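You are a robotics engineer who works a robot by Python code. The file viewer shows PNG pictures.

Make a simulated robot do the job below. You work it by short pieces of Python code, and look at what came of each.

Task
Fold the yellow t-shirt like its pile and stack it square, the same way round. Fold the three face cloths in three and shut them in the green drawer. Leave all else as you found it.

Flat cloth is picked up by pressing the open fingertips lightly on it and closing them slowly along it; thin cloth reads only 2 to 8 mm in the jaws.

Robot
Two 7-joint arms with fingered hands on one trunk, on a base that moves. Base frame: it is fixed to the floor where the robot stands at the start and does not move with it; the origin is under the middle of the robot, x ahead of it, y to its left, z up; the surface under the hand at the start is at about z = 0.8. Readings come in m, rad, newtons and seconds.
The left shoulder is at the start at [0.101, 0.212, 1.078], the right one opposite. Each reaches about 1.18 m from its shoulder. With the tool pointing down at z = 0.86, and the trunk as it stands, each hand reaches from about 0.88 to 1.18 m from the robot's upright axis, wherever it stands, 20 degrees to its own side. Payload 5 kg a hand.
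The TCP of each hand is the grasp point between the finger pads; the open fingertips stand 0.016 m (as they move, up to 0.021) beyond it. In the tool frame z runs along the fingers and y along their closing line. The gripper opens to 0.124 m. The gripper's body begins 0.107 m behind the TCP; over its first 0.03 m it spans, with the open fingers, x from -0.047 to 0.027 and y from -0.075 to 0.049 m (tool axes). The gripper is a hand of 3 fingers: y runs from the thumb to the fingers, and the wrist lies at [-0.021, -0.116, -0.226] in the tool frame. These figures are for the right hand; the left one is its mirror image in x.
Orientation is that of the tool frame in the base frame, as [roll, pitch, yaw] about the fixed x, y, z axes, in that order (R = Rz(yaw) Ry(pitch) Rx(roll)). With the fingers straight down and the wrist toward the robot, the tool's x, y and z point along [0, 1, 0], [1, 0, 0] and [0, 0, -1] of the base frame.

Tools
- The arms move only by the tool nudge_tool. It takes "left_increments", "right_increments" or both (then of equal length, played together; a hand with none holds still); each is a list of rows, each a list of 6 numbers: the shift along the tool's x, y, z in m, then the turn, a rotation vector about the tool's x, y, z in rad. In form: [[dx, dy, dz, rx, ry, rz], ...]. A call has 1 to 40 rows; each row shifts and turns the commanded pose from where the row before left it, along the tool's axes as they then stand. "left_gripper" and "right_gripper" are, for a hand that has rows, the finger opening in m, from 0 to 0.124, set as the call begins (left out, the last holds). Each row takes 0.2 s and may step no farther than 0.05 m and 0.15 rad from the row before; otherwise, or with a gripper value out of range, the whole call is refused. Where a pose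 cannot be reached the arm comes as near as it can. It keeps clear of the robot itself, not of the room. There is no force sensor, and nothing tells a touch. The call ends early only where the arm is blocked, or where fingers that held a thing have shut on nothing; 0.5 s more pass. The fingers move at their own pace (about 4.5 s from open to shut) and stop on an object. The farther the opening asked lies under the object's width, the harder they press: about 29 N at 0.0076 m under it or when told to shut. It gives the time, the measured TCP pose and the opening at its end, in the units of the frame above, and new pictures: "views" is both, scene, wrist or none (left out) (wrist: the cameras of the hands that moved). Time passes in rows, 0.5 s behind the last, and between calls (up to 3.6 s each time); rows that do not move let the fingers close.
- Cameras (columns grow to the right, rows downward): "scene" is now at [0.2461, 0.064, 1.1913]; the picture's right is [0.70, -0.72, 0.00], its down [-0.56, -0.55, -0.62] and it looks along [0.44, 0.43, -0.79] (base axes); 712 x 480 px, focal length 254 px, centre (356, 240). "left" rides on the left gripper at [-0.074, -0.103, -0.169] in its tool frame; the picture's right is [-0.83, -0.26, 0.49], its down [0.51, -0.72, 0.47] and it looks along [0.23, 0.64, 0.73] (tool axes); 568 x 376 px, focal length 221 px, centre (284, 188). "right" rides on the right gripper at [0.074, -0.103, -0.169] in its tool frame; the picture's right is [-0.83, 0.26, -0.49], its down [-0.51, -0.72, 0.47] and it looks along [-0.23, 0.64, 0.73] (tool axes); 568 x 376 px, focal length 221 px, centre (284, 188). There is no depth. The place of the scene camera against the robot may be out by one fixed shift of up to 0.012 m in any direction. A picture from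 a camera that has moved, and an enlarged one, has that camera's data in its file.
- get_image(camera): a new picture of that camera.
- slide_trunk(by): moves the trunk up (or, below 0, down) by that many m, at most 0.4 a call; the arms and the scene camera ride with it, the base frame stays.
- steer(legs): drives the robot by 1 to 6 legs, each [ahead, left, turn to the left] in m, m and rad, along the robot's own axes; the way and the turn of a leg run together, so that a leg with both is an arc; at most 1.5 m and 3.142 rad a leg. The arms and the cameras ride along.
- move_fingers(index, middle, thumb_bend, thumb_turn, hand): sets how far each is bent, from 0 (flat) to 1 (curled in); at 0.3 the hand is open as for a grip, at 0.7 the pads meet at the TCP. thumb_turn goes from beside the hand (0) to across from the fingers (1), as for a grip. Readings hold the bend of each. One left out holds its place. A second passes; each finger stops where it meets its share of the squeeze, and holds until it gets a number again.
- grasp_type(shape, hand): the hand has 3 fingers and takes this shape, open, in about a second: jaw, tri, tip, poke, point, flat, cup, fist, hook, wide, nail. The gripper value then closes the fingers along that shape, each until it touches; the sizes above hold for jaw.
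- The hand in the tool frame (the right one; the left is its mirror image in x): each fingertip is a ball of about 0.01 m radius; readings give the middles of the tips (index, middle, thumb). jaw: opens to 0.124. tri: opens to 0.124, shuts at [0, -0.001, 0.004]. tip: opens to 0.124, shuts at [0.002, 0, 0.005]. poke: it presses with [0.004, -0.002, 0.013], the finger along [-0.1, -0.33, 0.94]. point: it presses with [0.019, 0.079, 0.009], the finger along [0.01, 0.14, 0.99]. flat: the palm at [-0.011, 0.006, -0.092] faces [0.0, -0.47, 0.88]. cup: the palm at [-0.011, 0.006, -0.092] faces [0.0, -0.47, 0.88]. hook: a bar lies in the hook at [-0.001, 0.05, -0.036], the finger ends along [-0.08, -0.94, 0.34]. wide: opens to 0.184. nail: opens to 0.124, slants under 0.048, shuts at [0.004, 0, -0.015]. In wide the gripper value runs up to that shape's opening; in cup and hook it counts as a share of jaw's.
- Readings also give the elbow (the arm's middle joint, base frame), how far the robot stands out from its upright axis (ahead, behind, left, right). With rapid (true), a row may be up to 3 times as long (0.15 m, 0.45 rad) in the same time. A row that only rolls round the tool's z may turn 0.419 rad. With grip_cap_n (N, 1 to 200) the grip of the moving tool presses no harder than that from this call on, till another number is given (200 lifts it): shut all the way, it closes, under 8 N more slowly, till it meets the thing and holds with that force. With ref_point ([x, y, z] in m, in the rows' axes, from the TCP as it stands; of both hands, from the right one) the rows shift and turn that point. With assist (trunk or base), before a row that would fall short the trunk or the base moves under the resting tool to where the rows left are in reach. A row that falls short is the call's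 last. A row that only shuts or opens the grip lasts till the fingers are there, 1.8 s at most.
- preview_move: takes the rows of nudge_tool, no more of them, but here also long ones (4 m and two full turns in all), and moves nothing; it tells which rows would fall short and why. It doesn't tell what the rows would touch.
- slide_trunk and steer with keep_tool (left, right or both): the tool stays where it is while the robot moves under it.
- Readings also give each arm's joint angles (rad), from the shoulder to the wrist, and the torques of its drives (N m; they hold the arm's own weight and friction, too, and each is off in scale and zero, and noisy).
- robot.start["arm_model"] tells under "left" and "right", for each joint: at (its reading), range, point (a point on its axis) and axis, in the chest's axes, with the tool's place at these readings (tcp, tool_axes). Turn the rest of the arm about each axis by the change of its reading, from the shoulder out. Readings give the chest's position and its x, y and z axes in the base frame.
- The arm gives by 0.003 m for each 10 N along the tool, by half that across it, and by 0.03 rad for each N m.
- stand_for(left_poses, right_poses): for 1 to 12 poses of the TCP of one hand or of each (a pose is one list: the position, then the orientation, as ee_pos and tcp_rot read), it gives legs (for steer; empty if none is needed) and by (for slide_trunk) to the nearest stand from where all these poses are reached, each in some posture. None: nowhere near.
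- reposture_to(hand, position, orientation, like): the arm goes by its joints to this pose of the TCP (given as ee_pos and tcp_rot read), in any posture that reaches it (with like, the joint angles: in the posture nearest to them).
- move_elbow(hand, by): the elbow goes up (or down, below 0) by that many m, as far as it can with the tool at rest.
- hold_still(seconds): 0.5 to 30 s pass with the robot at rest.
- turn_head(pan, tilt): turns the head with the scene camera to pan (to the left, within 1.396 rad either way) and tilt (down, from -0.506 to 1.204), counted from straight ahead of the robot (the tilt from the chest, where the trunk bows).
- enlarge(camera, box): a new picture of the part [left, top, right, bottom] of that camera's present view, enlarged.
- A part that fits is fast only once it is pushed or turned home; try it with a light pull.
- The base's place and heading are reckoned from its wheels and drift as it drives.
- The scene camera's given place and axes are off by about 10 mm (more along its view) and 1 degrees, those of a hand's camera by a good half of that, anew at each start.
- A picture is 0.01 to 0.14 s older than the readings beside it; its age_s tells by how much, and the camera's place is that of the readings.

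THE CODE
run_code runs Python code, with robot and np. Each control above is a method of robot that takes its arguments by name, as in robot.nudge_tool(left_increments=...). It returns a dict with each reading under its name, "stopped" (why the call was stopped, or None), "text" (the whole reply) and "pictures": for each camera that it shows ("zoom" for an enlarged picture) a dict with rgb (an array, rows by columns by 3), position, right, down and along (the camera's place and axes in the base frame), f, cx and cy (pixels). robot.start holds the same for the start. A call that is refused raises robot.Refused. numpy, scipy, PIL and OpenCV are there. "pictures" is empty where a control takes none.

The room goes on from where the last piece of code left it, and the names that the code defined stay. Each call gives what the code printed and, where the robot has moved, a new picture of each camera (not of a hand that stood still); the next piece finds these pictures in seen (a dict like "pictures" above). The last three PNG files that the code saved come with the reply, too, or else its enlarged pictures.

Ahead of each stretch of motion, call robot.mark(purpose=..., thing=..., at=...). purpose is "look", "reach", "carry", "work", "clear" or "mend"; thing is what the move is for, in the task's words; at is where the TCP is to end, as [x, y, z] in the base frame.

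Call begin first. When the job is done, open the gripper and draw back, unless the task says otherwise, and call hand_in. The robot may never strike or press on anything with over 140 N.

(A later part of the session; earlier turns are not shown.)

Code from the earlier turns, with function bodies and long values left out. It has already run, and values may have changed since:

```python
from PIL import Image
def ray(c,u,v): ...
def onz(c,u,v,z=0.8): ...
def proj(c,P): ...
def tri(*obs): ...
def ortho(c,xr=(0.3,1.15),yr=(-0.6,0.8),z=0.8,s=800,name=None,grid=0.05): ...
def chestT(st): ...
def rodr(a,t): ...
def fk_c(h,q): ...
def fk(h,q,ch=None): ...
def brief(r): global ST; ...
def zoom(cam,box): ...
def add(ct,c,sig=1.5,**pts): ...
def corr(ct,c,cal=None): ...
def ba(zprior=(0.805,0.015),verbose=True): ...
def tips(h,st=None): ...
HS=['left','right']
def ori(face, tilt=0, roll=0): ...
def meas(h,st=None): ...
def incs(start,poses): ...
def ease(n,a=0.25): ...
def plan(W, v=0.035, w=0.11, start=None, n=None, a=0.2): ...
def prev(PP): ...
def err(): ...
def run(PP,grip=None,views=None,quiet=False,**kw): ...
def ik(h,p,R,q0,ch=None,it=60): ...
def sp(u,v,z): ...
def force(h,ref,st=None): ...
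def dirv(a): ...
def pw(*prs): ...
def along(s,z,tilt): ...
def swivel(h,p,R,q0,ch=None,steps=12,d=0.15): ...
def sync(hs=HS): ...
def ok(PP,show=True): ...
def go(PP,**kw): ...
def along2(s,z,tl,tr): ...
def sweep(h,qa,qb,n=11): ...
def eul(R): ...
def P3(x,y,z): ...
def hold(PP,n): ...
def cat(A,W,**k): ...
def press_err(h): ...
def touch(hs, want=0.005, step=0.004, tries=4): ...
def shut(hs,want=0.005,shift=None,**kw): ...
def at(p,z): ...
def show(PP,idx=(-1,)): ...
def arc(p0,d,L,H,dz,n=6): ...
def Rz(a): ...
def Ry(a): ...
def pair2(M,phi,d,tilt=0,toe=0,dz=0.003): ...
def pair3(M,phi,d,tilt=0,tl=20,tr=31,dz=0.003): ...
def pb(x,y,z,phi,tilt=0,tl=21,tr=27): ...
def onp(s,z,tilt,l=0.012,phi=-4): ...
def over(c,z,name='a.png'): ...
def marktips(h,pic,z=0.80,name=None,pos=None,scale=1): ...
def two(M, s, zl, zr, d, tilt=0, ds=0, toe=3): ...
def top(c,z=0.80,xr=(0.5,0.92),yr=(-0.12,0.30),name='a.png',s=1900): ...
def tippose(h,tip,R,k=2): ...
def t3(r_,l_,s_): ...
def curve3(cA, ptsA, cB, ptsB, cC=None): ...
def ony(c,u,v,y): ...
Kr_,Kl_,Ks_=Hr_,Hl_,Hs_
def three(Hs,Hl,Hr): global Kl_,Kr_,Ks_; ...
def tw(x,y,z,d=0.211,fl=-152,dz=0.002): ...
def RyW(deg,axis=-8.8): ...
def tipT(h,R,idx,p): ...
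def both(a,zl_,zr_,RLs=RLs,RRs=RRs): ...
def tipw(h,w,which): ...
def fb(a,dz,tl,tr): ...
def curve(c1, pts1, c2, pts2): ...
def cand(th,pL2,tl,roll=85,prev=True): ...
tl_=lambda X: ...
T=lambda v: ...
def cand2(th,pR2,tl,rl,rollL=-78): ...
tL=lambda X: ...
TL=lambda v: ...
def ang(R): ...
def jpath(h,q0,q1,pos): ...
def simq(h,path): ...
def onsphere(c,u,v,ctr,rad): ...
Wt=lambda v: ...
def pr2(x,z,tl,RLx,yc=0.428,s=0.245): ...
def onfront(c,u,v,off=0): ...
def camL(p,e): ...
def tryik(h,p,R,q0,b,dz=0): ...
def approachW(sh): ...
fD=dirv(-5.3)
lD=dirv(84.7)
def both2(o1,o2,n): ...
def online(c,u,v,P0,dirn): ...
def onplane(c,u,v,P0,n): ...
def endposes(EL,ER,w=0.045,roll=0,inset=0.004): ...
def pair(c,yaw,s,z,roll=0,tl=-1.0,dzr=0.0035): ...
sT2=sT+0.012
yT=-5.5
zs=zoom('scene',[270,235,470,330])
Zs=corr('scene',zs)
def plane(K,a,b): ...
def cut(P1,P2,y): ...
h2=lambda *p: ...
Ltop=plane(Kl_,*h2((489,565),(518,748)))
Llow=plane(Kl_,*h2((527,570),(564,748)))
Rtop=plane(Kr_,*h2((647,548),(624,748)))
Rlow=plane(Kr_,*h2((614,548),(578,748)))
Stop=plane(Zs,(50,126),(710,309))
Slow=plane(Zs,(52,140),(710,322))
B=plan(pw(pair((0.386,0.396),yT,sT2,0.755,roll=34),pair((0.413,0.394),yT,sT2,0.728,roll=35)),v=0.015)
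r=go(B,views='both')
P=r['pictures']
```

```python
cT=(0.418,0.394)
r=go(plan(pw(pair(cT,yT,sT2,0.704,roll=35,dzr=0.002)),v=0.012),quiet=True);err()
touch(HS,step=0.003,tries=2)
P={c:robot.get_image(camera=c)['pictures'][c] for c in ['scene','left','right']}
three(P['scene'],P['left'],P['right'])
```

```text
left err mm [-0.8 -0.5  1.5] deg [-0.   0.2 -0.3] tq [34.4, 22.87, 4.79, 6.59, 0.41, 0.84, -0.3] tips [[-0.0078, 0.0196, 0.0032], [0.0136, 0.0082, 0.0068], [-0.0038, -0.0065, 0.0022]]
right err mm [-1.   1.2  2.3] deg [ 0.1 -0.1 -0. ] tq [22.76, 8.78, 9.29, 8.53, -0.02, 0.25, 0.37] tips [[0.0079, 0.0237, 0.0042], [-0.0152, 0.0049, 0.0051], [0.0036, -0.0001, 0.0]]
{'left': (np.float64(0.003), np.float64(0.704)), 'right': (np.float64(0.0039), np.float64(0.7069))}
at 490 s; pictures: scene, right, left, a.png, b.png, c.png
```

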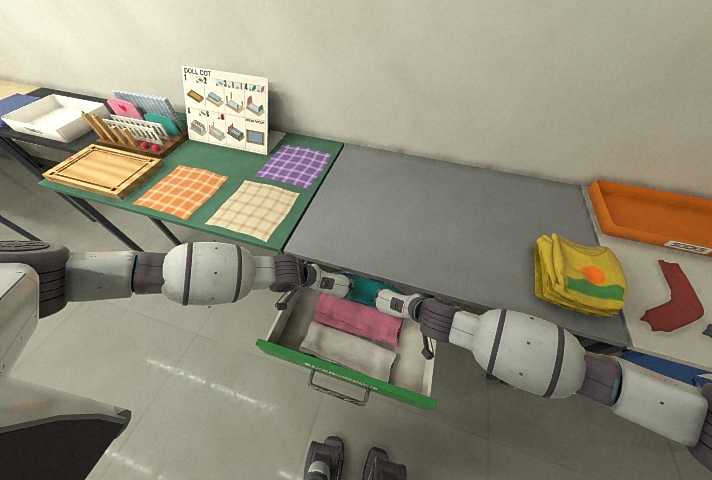

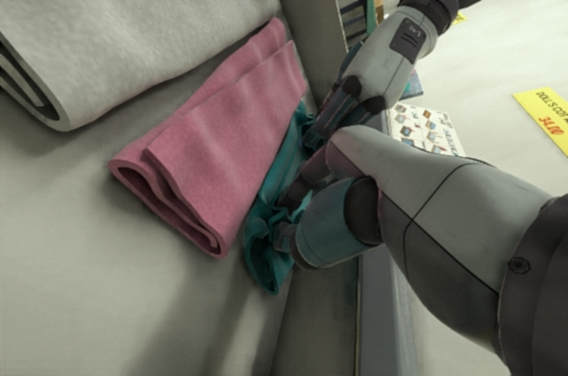

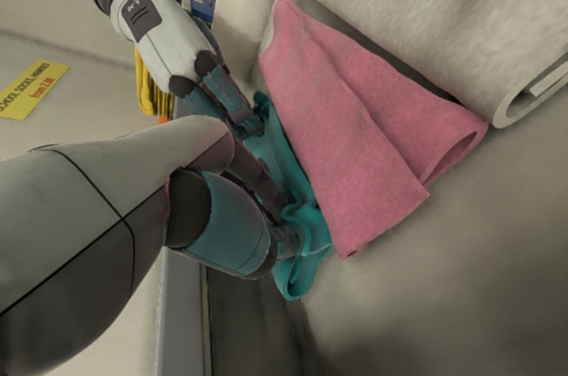

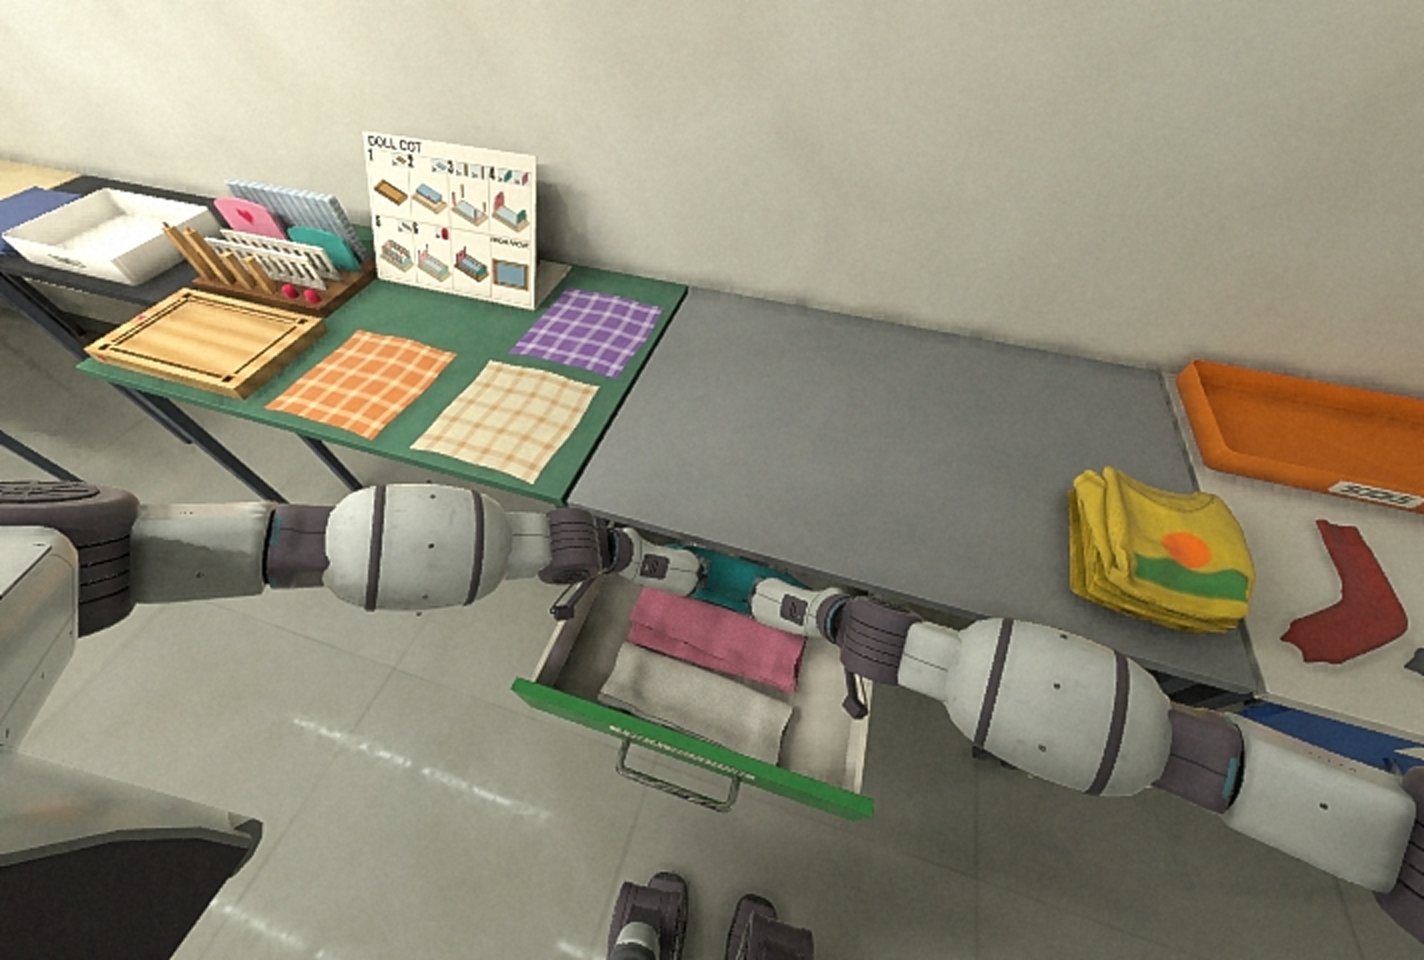

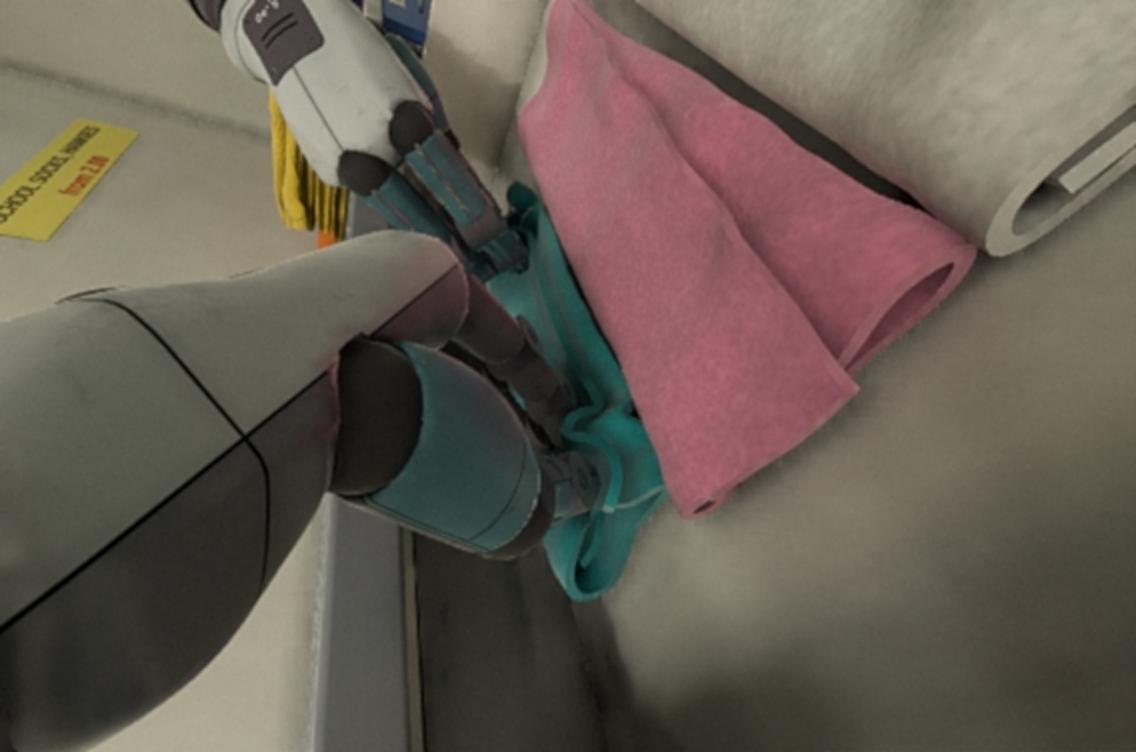

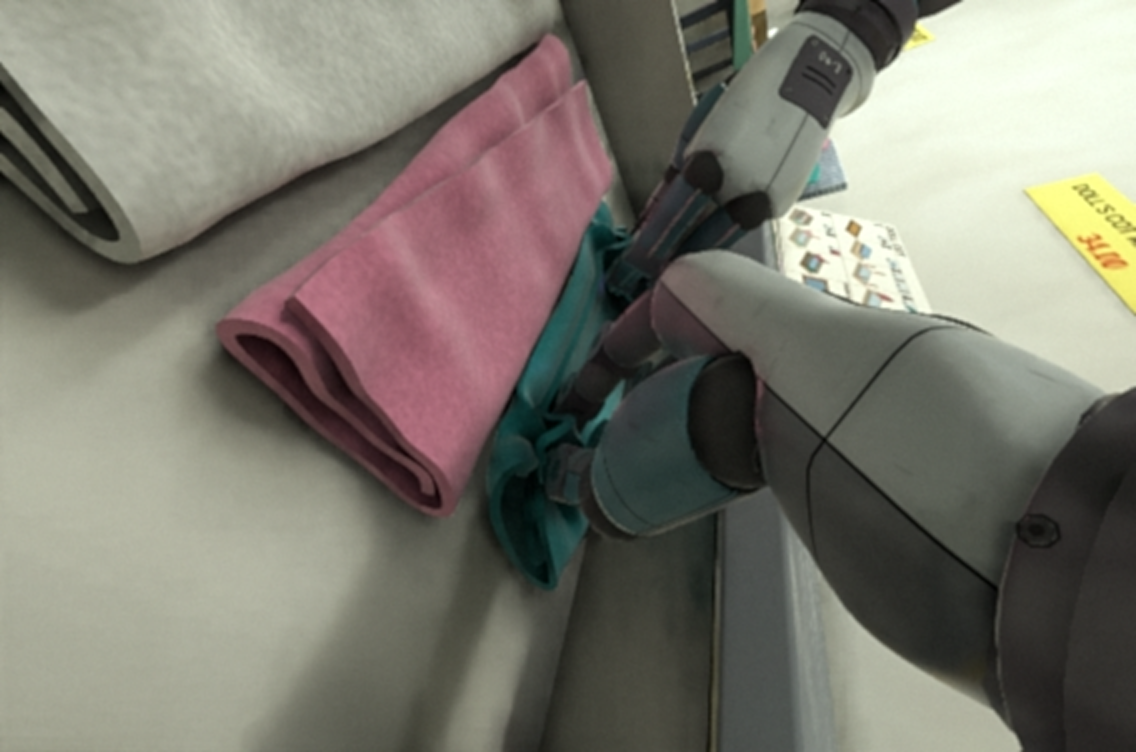

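```python
zl,zr=meas('left')[0][2],meas('right')[0][2]
robot.mark(purpose='clear',thing='teal face cloth',at=[0.418,0.394,0.705])
PP=plan(pw(pair(cT,yT,sT2,zl-0.0005,roll=35,dzr=zr-zl)),n=2)
PP=cat(PP,pw(pair(cT,yT,sT2+0.046,zl,roll=35,dzr=zr-zl)),n=11,a=0.01)
r=go(PP,grip={'left':0.07,'right':0.07},views='both')
P=r['pictures'];three(P['scene'],P['left'],P['right'])
```

```text
t 493.2 stopped None
left [0.4287, 0.5083, 0.7051] [-3.135, -0.613, -0.091] w 0.0696 q [1.044, 0.997, -1.667, 1.817, 0.752, -0.159, -0.681] elb [0.119, 0.931, 1.1551]
right [0.4058, 0.2795, 0.7082] [-3.137, 0.611, 3.038] w 0.0706 q [0.869, 0.817, -1.508, 1.916, 0.087, -0.522, 0.0] elb [0.121, -0.1989, 1.0741]
chest [-0.1131, 0.3371, 1.3594] [0.9754, -0.0022, -0.2203] base [-0.1181, 0.338, -0.009] trunk [-0.538, 0.026]
left err mm [-0.4 -1.4  1.1] deg [-0.5 -0.1 -0.1] tq [34.27, 24.24, 4.61, 5.99, 0.26, 0.44, -0.42] tips [[-0.0096, 0.0439, 0.0044], [0.0163, 0.045, 0.0051], [0.0, -0.0463, 0.0027]]
right err mm [-1.1  1.2  1.3] deg [ 0.6 -0.1 -0. ] tq [22.44, 11.43, 9.48, 7.59, 0.0, -0.49, 0.09] tips [[0.0081, 0.0444, 0.0066], [-0.0154, 0.0456, 0.0046], [0.0, -0.0449, 0.0029]]
at 493 s; pictures: scene, right, left, a.png, b.png, c.png
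```

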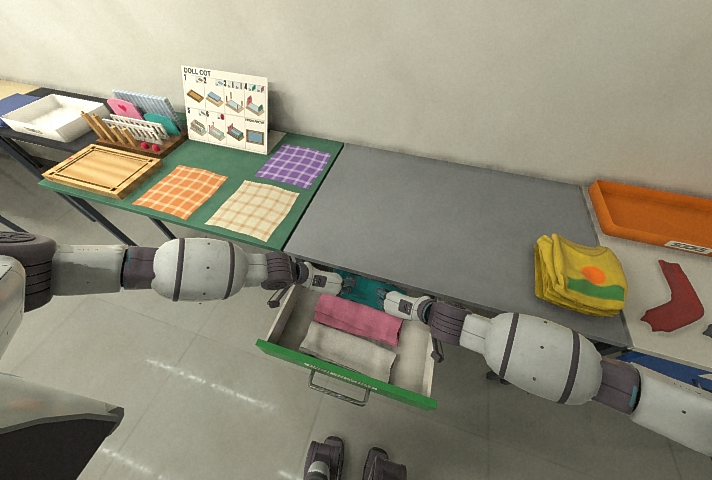

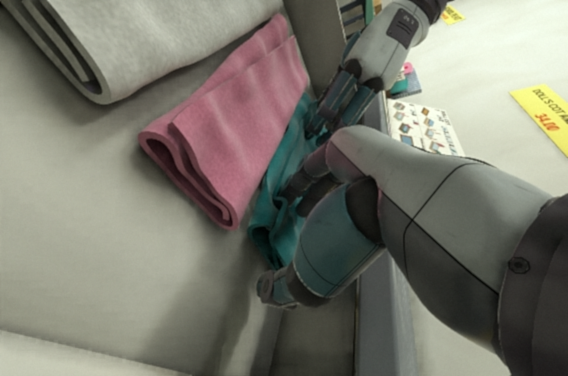

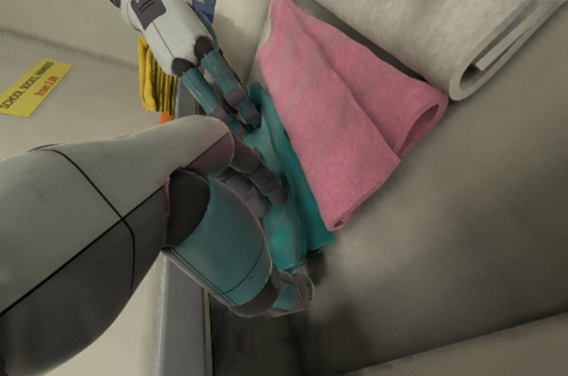

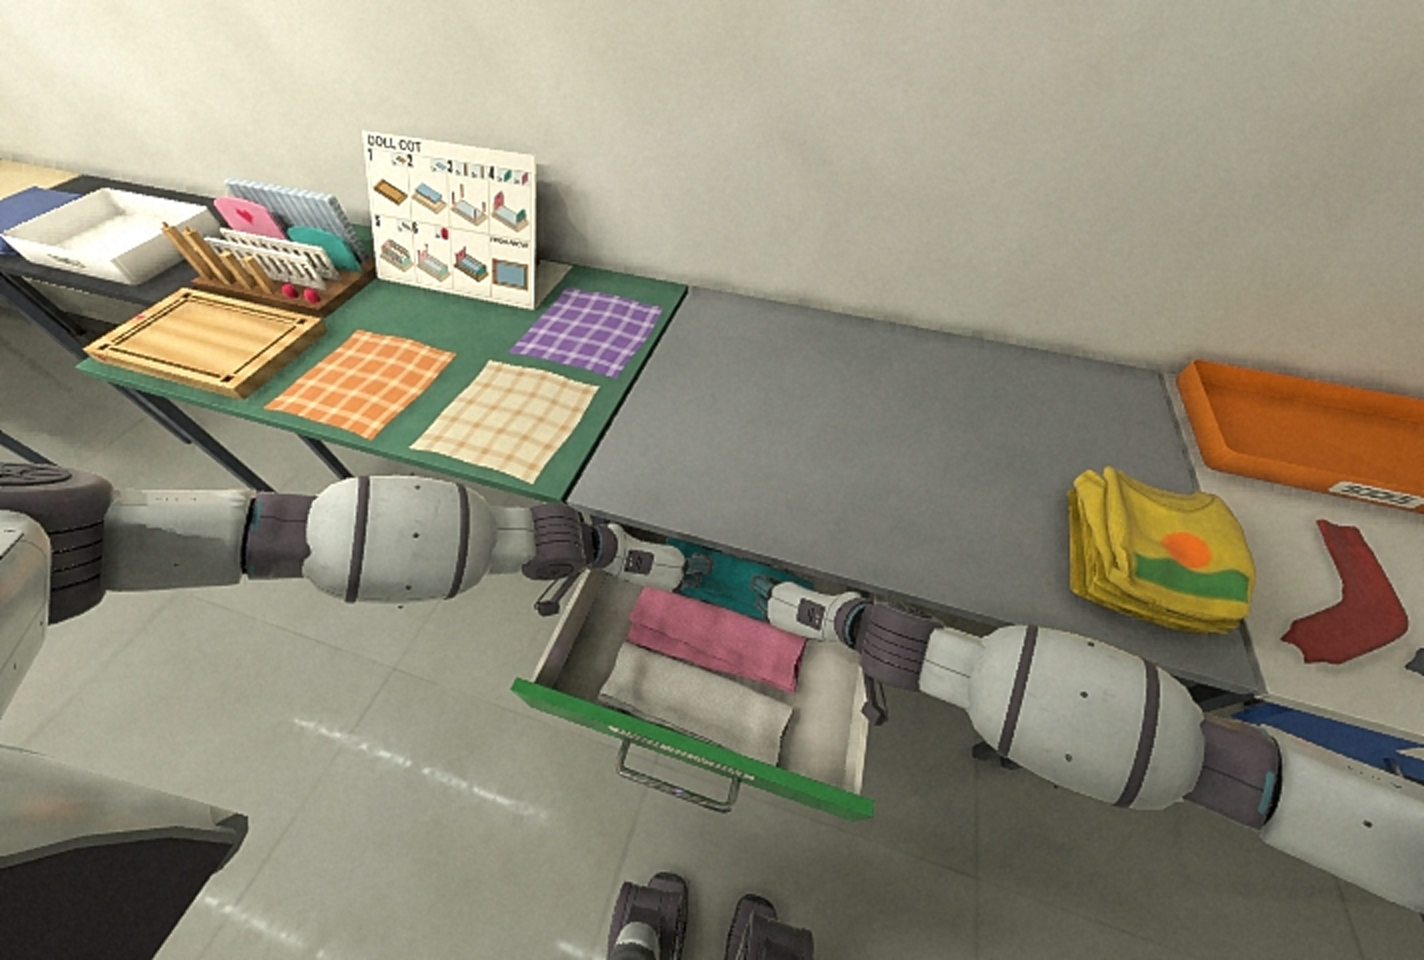

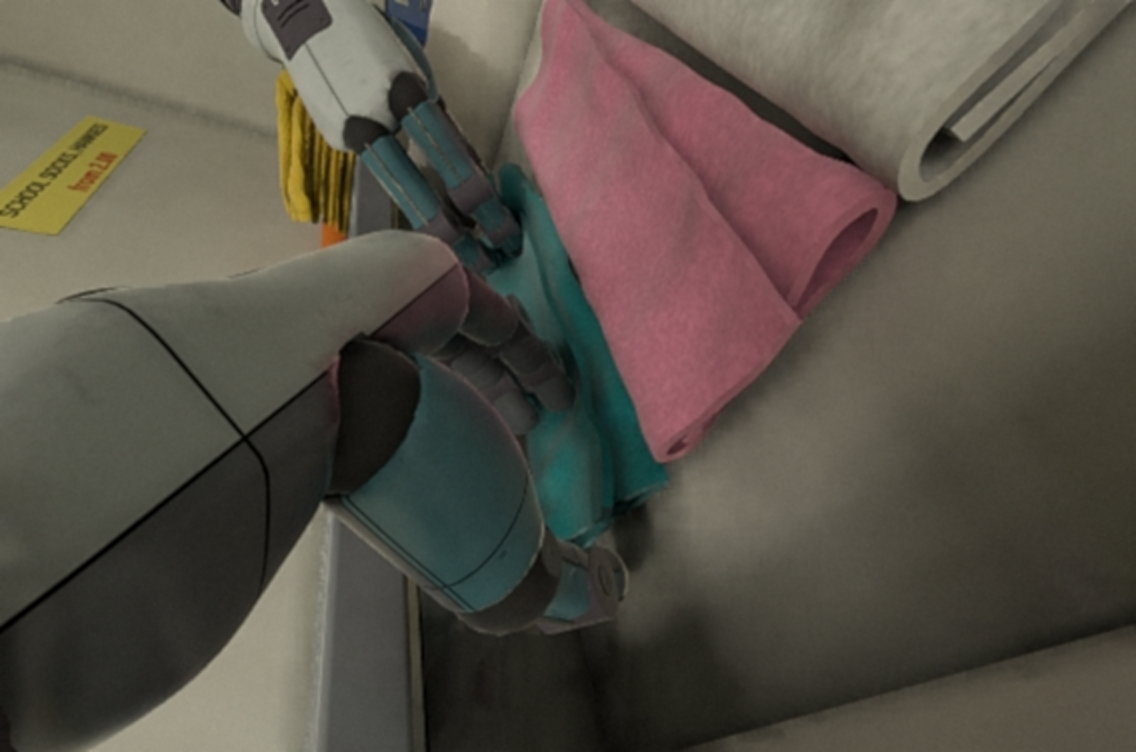

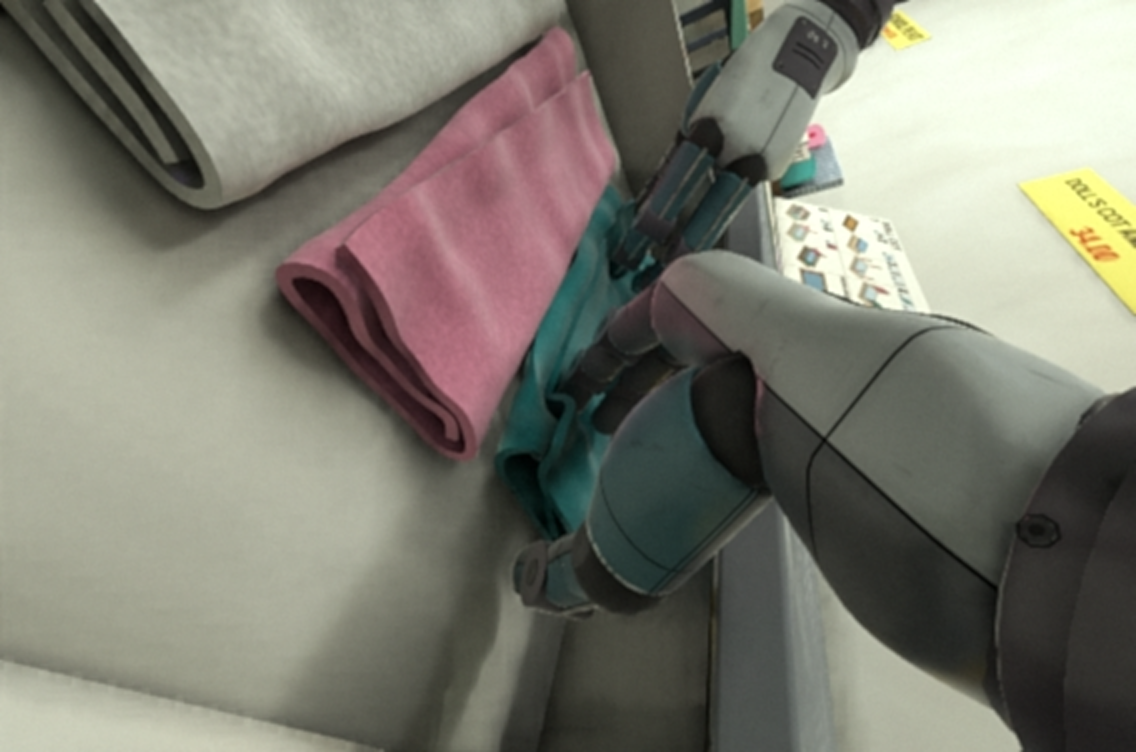

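```python
sO=sT2+0.046
robot.mark(purpose='clear',thing='teal face cloth',at=[0.33,0.40,0.83])
PP=plan(pw(pair((0.412,0.3945),yT,sO,0.725,roll=35),pair((0.375,0.398),yT,sO+0.01,0.775,roll=33),pair((0.32,0.403),yT,sO+0.05,0.83,roll=26)),v=0.025)
r=go(PP,views='both')
P=r['pictures'];three(P['scene'],P['left'],P['right'])
```

```text
t 495.5 stopped None
left [0.3333, 0.5431, 0.8291] [-3.122, -0.459, -0.094] w 0.0698 q [1.246, 1.258, -1.772, 2.192, 1.005, -0.358, -0.75] elb [0.0589, 0.9931, 1.2549]
right [0.3055, 0.263, 0.8318] [-3.126, 0.452, 3.042] w 0.0691 q [0.99, 1.0, -1.553, 2.313, 0.344, -0.742, -0.009] elb [0.1069, -0.2581, 1.148]
chest [-0.1117, 0.3373, 1.3597] [0.9753, -0.0023, -0.2209] base [-0.1181, 0.338, -0.009] trunk [-0.538, 0.026]
left err mm [-0.2 -0.5 -0.9] deg [ 0.1 -0.3  0.2] tq [30.32, 19.34, 6.43, 9.08, 0.54, 1.59, -0.31] tips [[-0.0076, 0.0456, 0.0057], [0.0163, 0.045, 0.0051], [0.0, -0.0463, 0.0027]]
right err mm [-1.   0.6 -1.7] deg [ 0.1  0.1 -0.2] tq [22.62, 11.07, 10.3, 10.94, -0.26, 1.09, 0.16] tips [[0.0092, 0.0441, 0.005], [-0.0154, 0.0456, 0.0046], [0.0, -0.0449, 0.0029]]
at 496 s; pictures: scene, right, left, a.png, b.png, c.png
```

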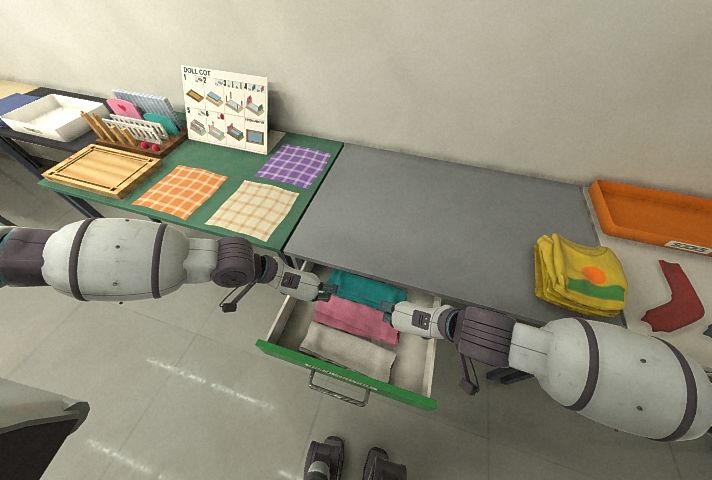

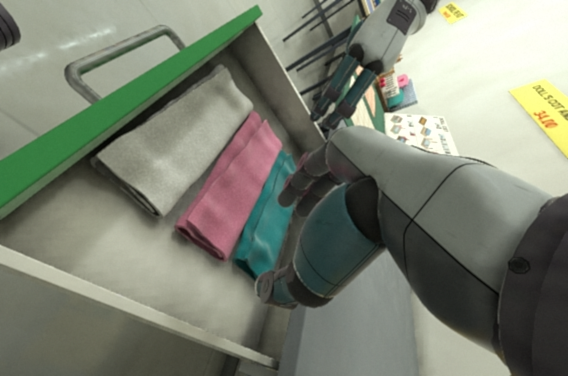

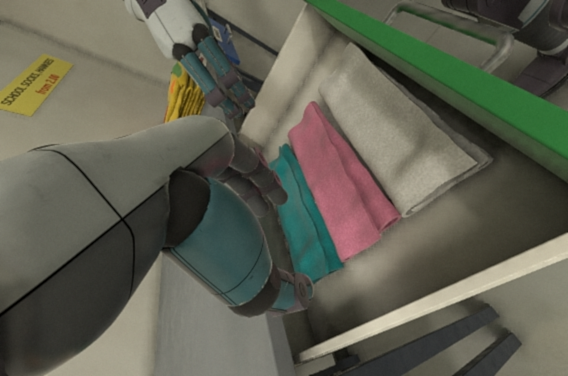

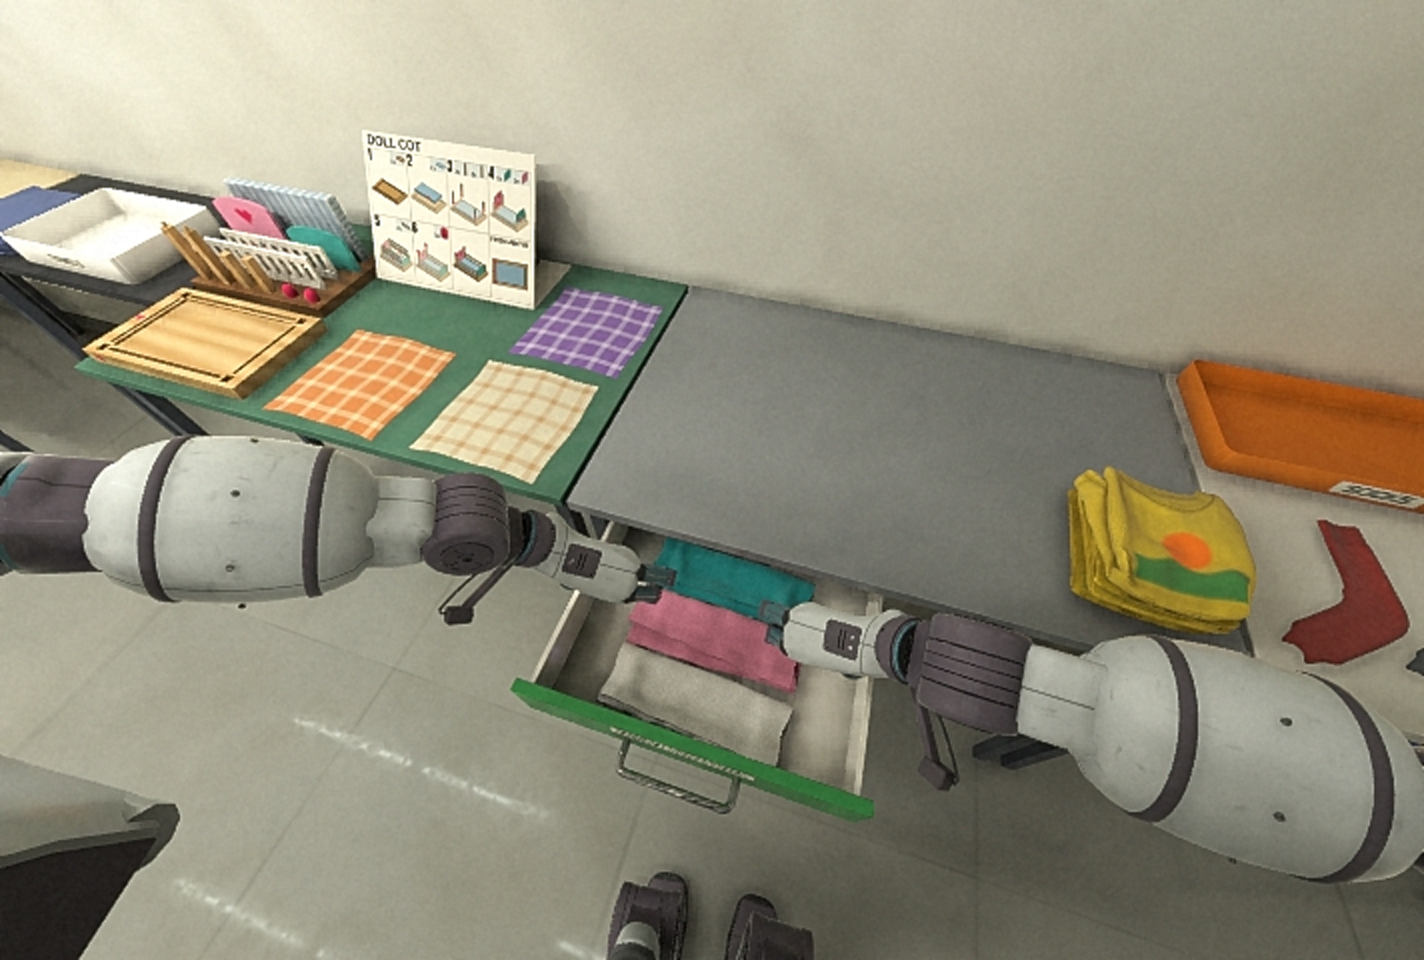

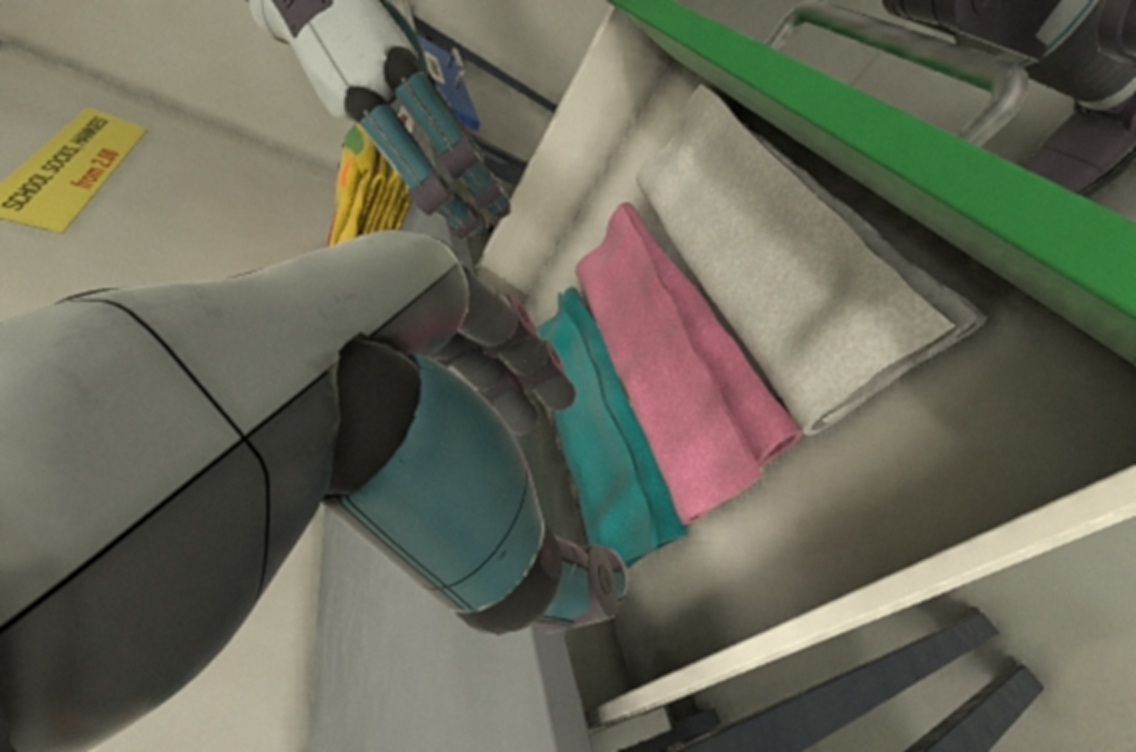

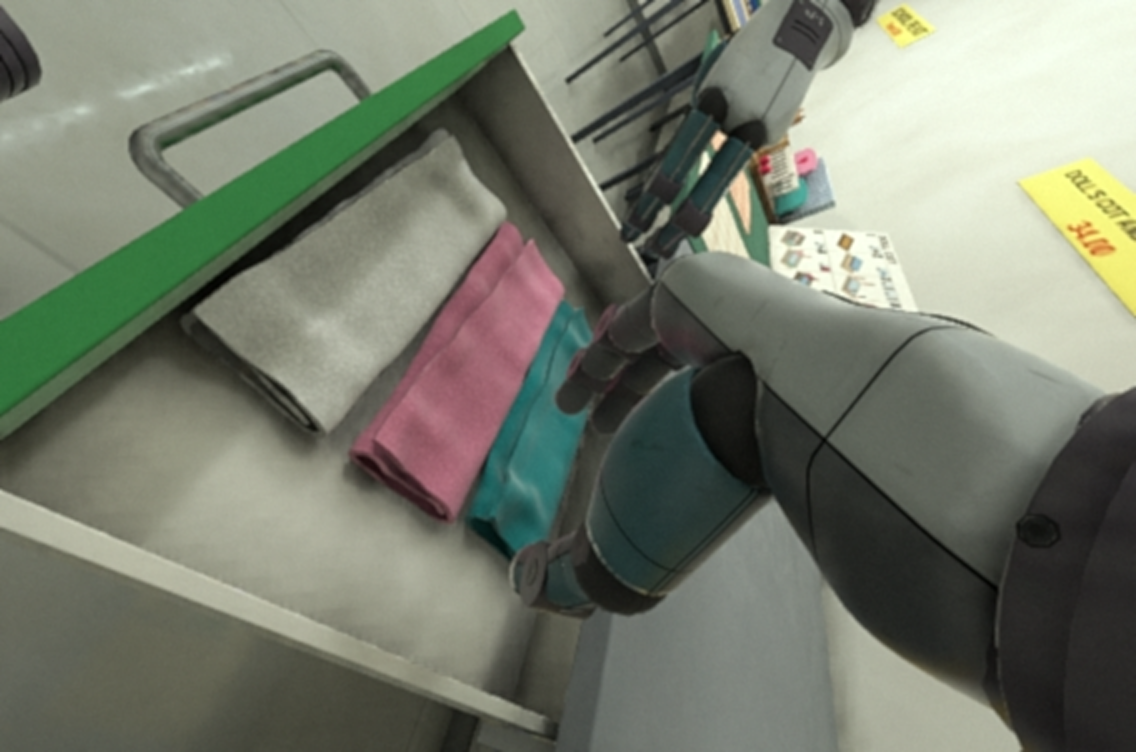

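```python
def bright(z,g=1.0,n='z.png'):
    Image.fromarray(np.clip(255*(z['rgb']/255.)**g,0,255).astype('uint8')).save(n)
za=zoom('scene',[290,260,430,385]);zb=zoom('left',[240,120,420,300]);zc=zoom('right',[170,120,330,300])
bright(za,0.7,'a.png');bright(zb,0.65,'b.png');bright(zc,0.7,'c.png')
```

```text
at 496 s; pictures: a.png, b.png, c.png
```

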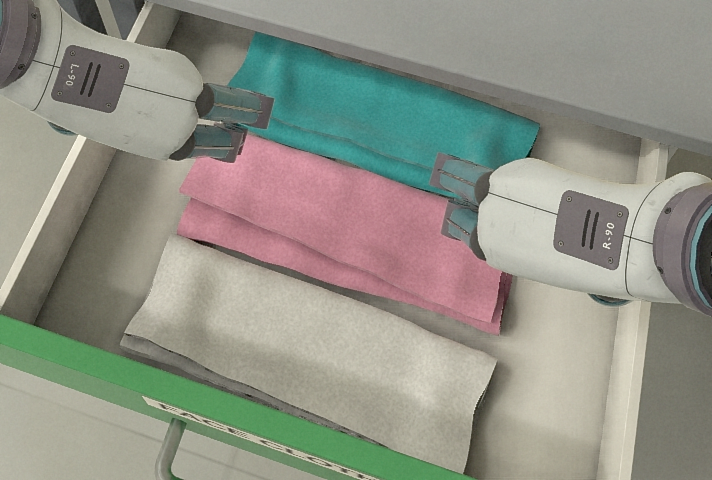

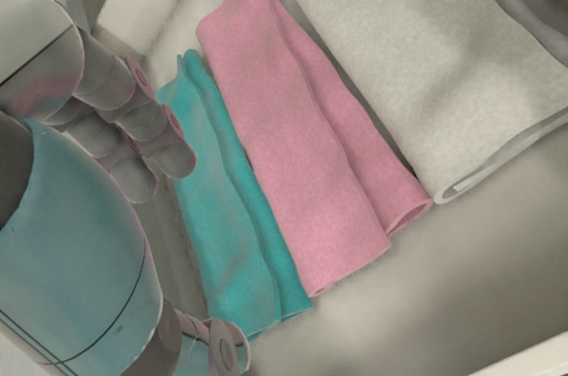

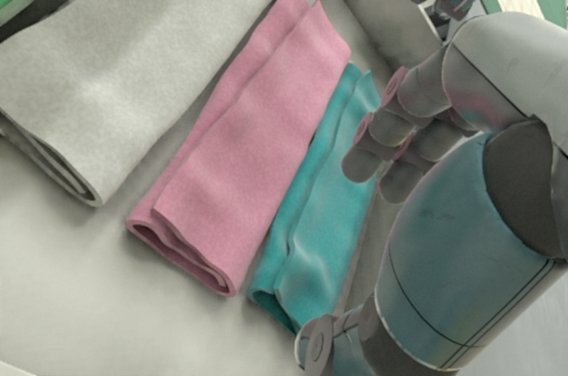

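```python
print('left top corner',t3((517,10),None,(517,679)))
print('handle L',t3((325,55),(1013,72),(621,770)),'handle R',t3((140,140),(797,10),(730,809)))
for p in [(517,679),(873,803),(515,690),(871,817)]: print(onz(Ks_,p[0]/2,p[1]/2,0.755).round(3))
face=-95.3
for h,s in (('left',1),('right',-1)):
    f=face if h=='left' else face+180
    O=lambda ro:ori(f,-1,s*ro)
    a=np.array([0.095,0.421,0.733])+s*0.044*lD;b=a+0.31*fD
    W={h:[(at(a+0.06*fD,0.83),O(16)),(at(a,0.79),O(12)),(a,O(12)),(b,O(32))]}
    PP=plan(W);print(h,ok(PP,False));show(PP,(8,11,-1))
print(fD,lD)
```

```text
left top corner (array([0.1809, 0.6637, 0.7527]), [0.0027, 0.0027])
handle L (array([0.1105, 0.49  , 0.6996]), [0.0076, 0.0064, 0.0054]) handle R (array([0.0979, 0.3397, 0.7049]), [0.0039, 0.0019, 0.0031])
[0.183 0.663 0.755]
[0.133 0.17  0.755]
[0.169 0.66  0.755]
[0.117 0.172 0.755]
left True
left 8 [ 0.89  1.22 -1.71  2.48  0.45 -0.62 -0.22] 0.0 elb [0.03 0.99 1.2 ] wr [0.1  0.58 1.04]
left 11 [ 0.77  1.15 -1.73  2.32  0.33 -0.52 -0.19] 0.0 elb [0.02 0.97 1.16] wr [0.08 0.58 0.96]
left 22 [ 1.1   0.92 -1.71  1.93  0.5  -0.34 -0.34] 0.0001 elb [0.15 0.91 1.15] wr [0.32 0.56 0.94]
right True
right 8 [ 0.75  0.75 -1.64  2.45  0.14 -1.09  0.19] 0.0 elb [ 0.09 -0.17  1.03] wr [0.07 0.27 1.04]
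right 11 [ 0.67  0.74 -1.67  2.29  0.04 -0.94  0.2 ] 0.0 elb [ 0.07 -0.17  1.01] wr [0.05 0.27 0.96]
right 22 [ 0.97  0.71 -1.59  1.95  0.17 -0.66  0.04] 0.0001 elb [ 0.17 -0.16  1.07] wr [0.29 0.25 0.94]
[ 0.9957247  -0.09237059  0.        ] [0.09237059 0.9957247  0.        ]
at 496 s; pictures: scene
```

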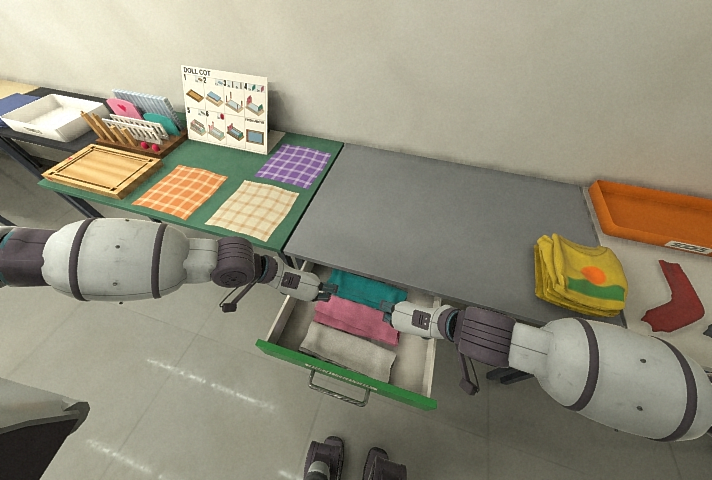

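```python
OL=lambda ro:ori(-95.3,-1,ro);ORr=lambda ro:ori(84.7,-1,-ro)
a=np.array([0.098,0.421,0.737])+0.044*lD
robot.mark(purpose='reach',thing='green drawer (front)',at=[float(x) for x in a])
W={'left':[(at(a+0.075*fD+0.015*lD,0.808),OL(14)),(at(a+0.004*fD,0.785),OL(10)),(a,OL(10))],
   'right':[(np.array([0.29,0.17,0.845]),ORr(20)),(np.array([0.285,0.125,0.852]),ORr(17)),(np.array([0.28,0.10,0.855]),ORr(15))]}
PP=plan(W,v=0.03);show(PP,(6,8,-1))
for p,R in PP['left']: print(p.round(3),end=' ')
r=go(PP,views='both')
P=r['pictures'];three(P['scene'],P['left'],P['right'])
```

```text
left 6 [ 1.03  1.2  -1.72  2.38  0.67 -0.56 -0.36] 0.0 elb [0.05 0.98 1.21] wr [0.16 0.59 1.04]
left 8 [ 0.92  1.2  -1.73  2.43  0.53 -0.59 -0.26] 0.0 elb [0.04 0.98 1.19] wr [0.11 0.58 1.02]
left 12 [ 0.82  1.15 -1.75  2.32  0.44 -0.53 -0.23] 0.0001 elb [0.03 0.97 1.16] wr [0.09 0.58 0.96]
right 6 [ 1.1   1.21 -1.63  2.33  0.63 -0.57 -0.2 ] 0.0 elb [ 0.06 -0.31  1.23] wr [0.22 0.07 1.07]
right 8 [ 1.17  1.29 -1.68  2.32  0.81 -0.51 -0.33] 0.0 elb [ 0.04 -0.32  1.25] wr [0.23 0.04 1.07]
right 12 [ 1.25  1.37 -1.74  2.29  1.08 -0.47 -0.58] 0.0001 elb [ 0.01 -0.34  1.28] wr [ 0.23 -0.01  1.08]
[0.329 0.54  0.83 ] [0.314 0.531 0.829] [0.291 0.516 0.827] [0.265 0.502 0.824] [0.239 0.491 0.82 ] [0.213 0.481 0.815] [0.187 0.475 0.81 ] [0.158 0.47  0.804] [0.124 0.466 0.796] [0.106 0.464 0.785] [0.103 0.465 0.763] [0.102 0.465 0.744] [0.102 0.465 0.737] t 499.2 stopped None
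left [0.1025, 0.4644, 0.7363] [-3.124, -0.178, -0.096] w 0.0698 q [0.812, 1.145, -1.733, 2.323, 0.443, -0.534, -0.248] elb [0.0319, 0.9699, 1.16]
right [0.2787, 0.1003, 0.8538] [-3.125, 0.26, 3.048] w 0.0691 q [1.236, 1.372, -1.731, 2.293, 1.082, -0.469, -0.578] elb [0.0131, -0.3372, 1.281]
chest [-0.1119, 0.3372, 1.3594] [0.9751, -0.0023, -0.2217] base [-0.1181, 0.338, -0.009] trunk [-0.538, 0.026]
left err mm [ 0.4 -0.4 -0.7] deg [-0.  -0.2 -0.2] tq [18.74, 26.58, 1.49, 16.89, 0.47, 1.51, -0.33] tips [[-0.0076, 0.0456, 0.0057], [0.0163, 0.045, 0.0051], [0.0, -0.0463, 0.0027]]
right err mm [-1.3  0.3 -1.2] deg [ 0.1  0.1 -0. ] tq [17.82, 11.04, 12.42, 8.32, 0.3, 1.28, 0.24] tips [[0.0092, 0.0441, 0.005], [-0.0154, 0.0456, 0.0046], [0.0, -0.0449, 0.0029]]
at 499 s; pictures: scene, right, left, a.png, b.png, c.png
```

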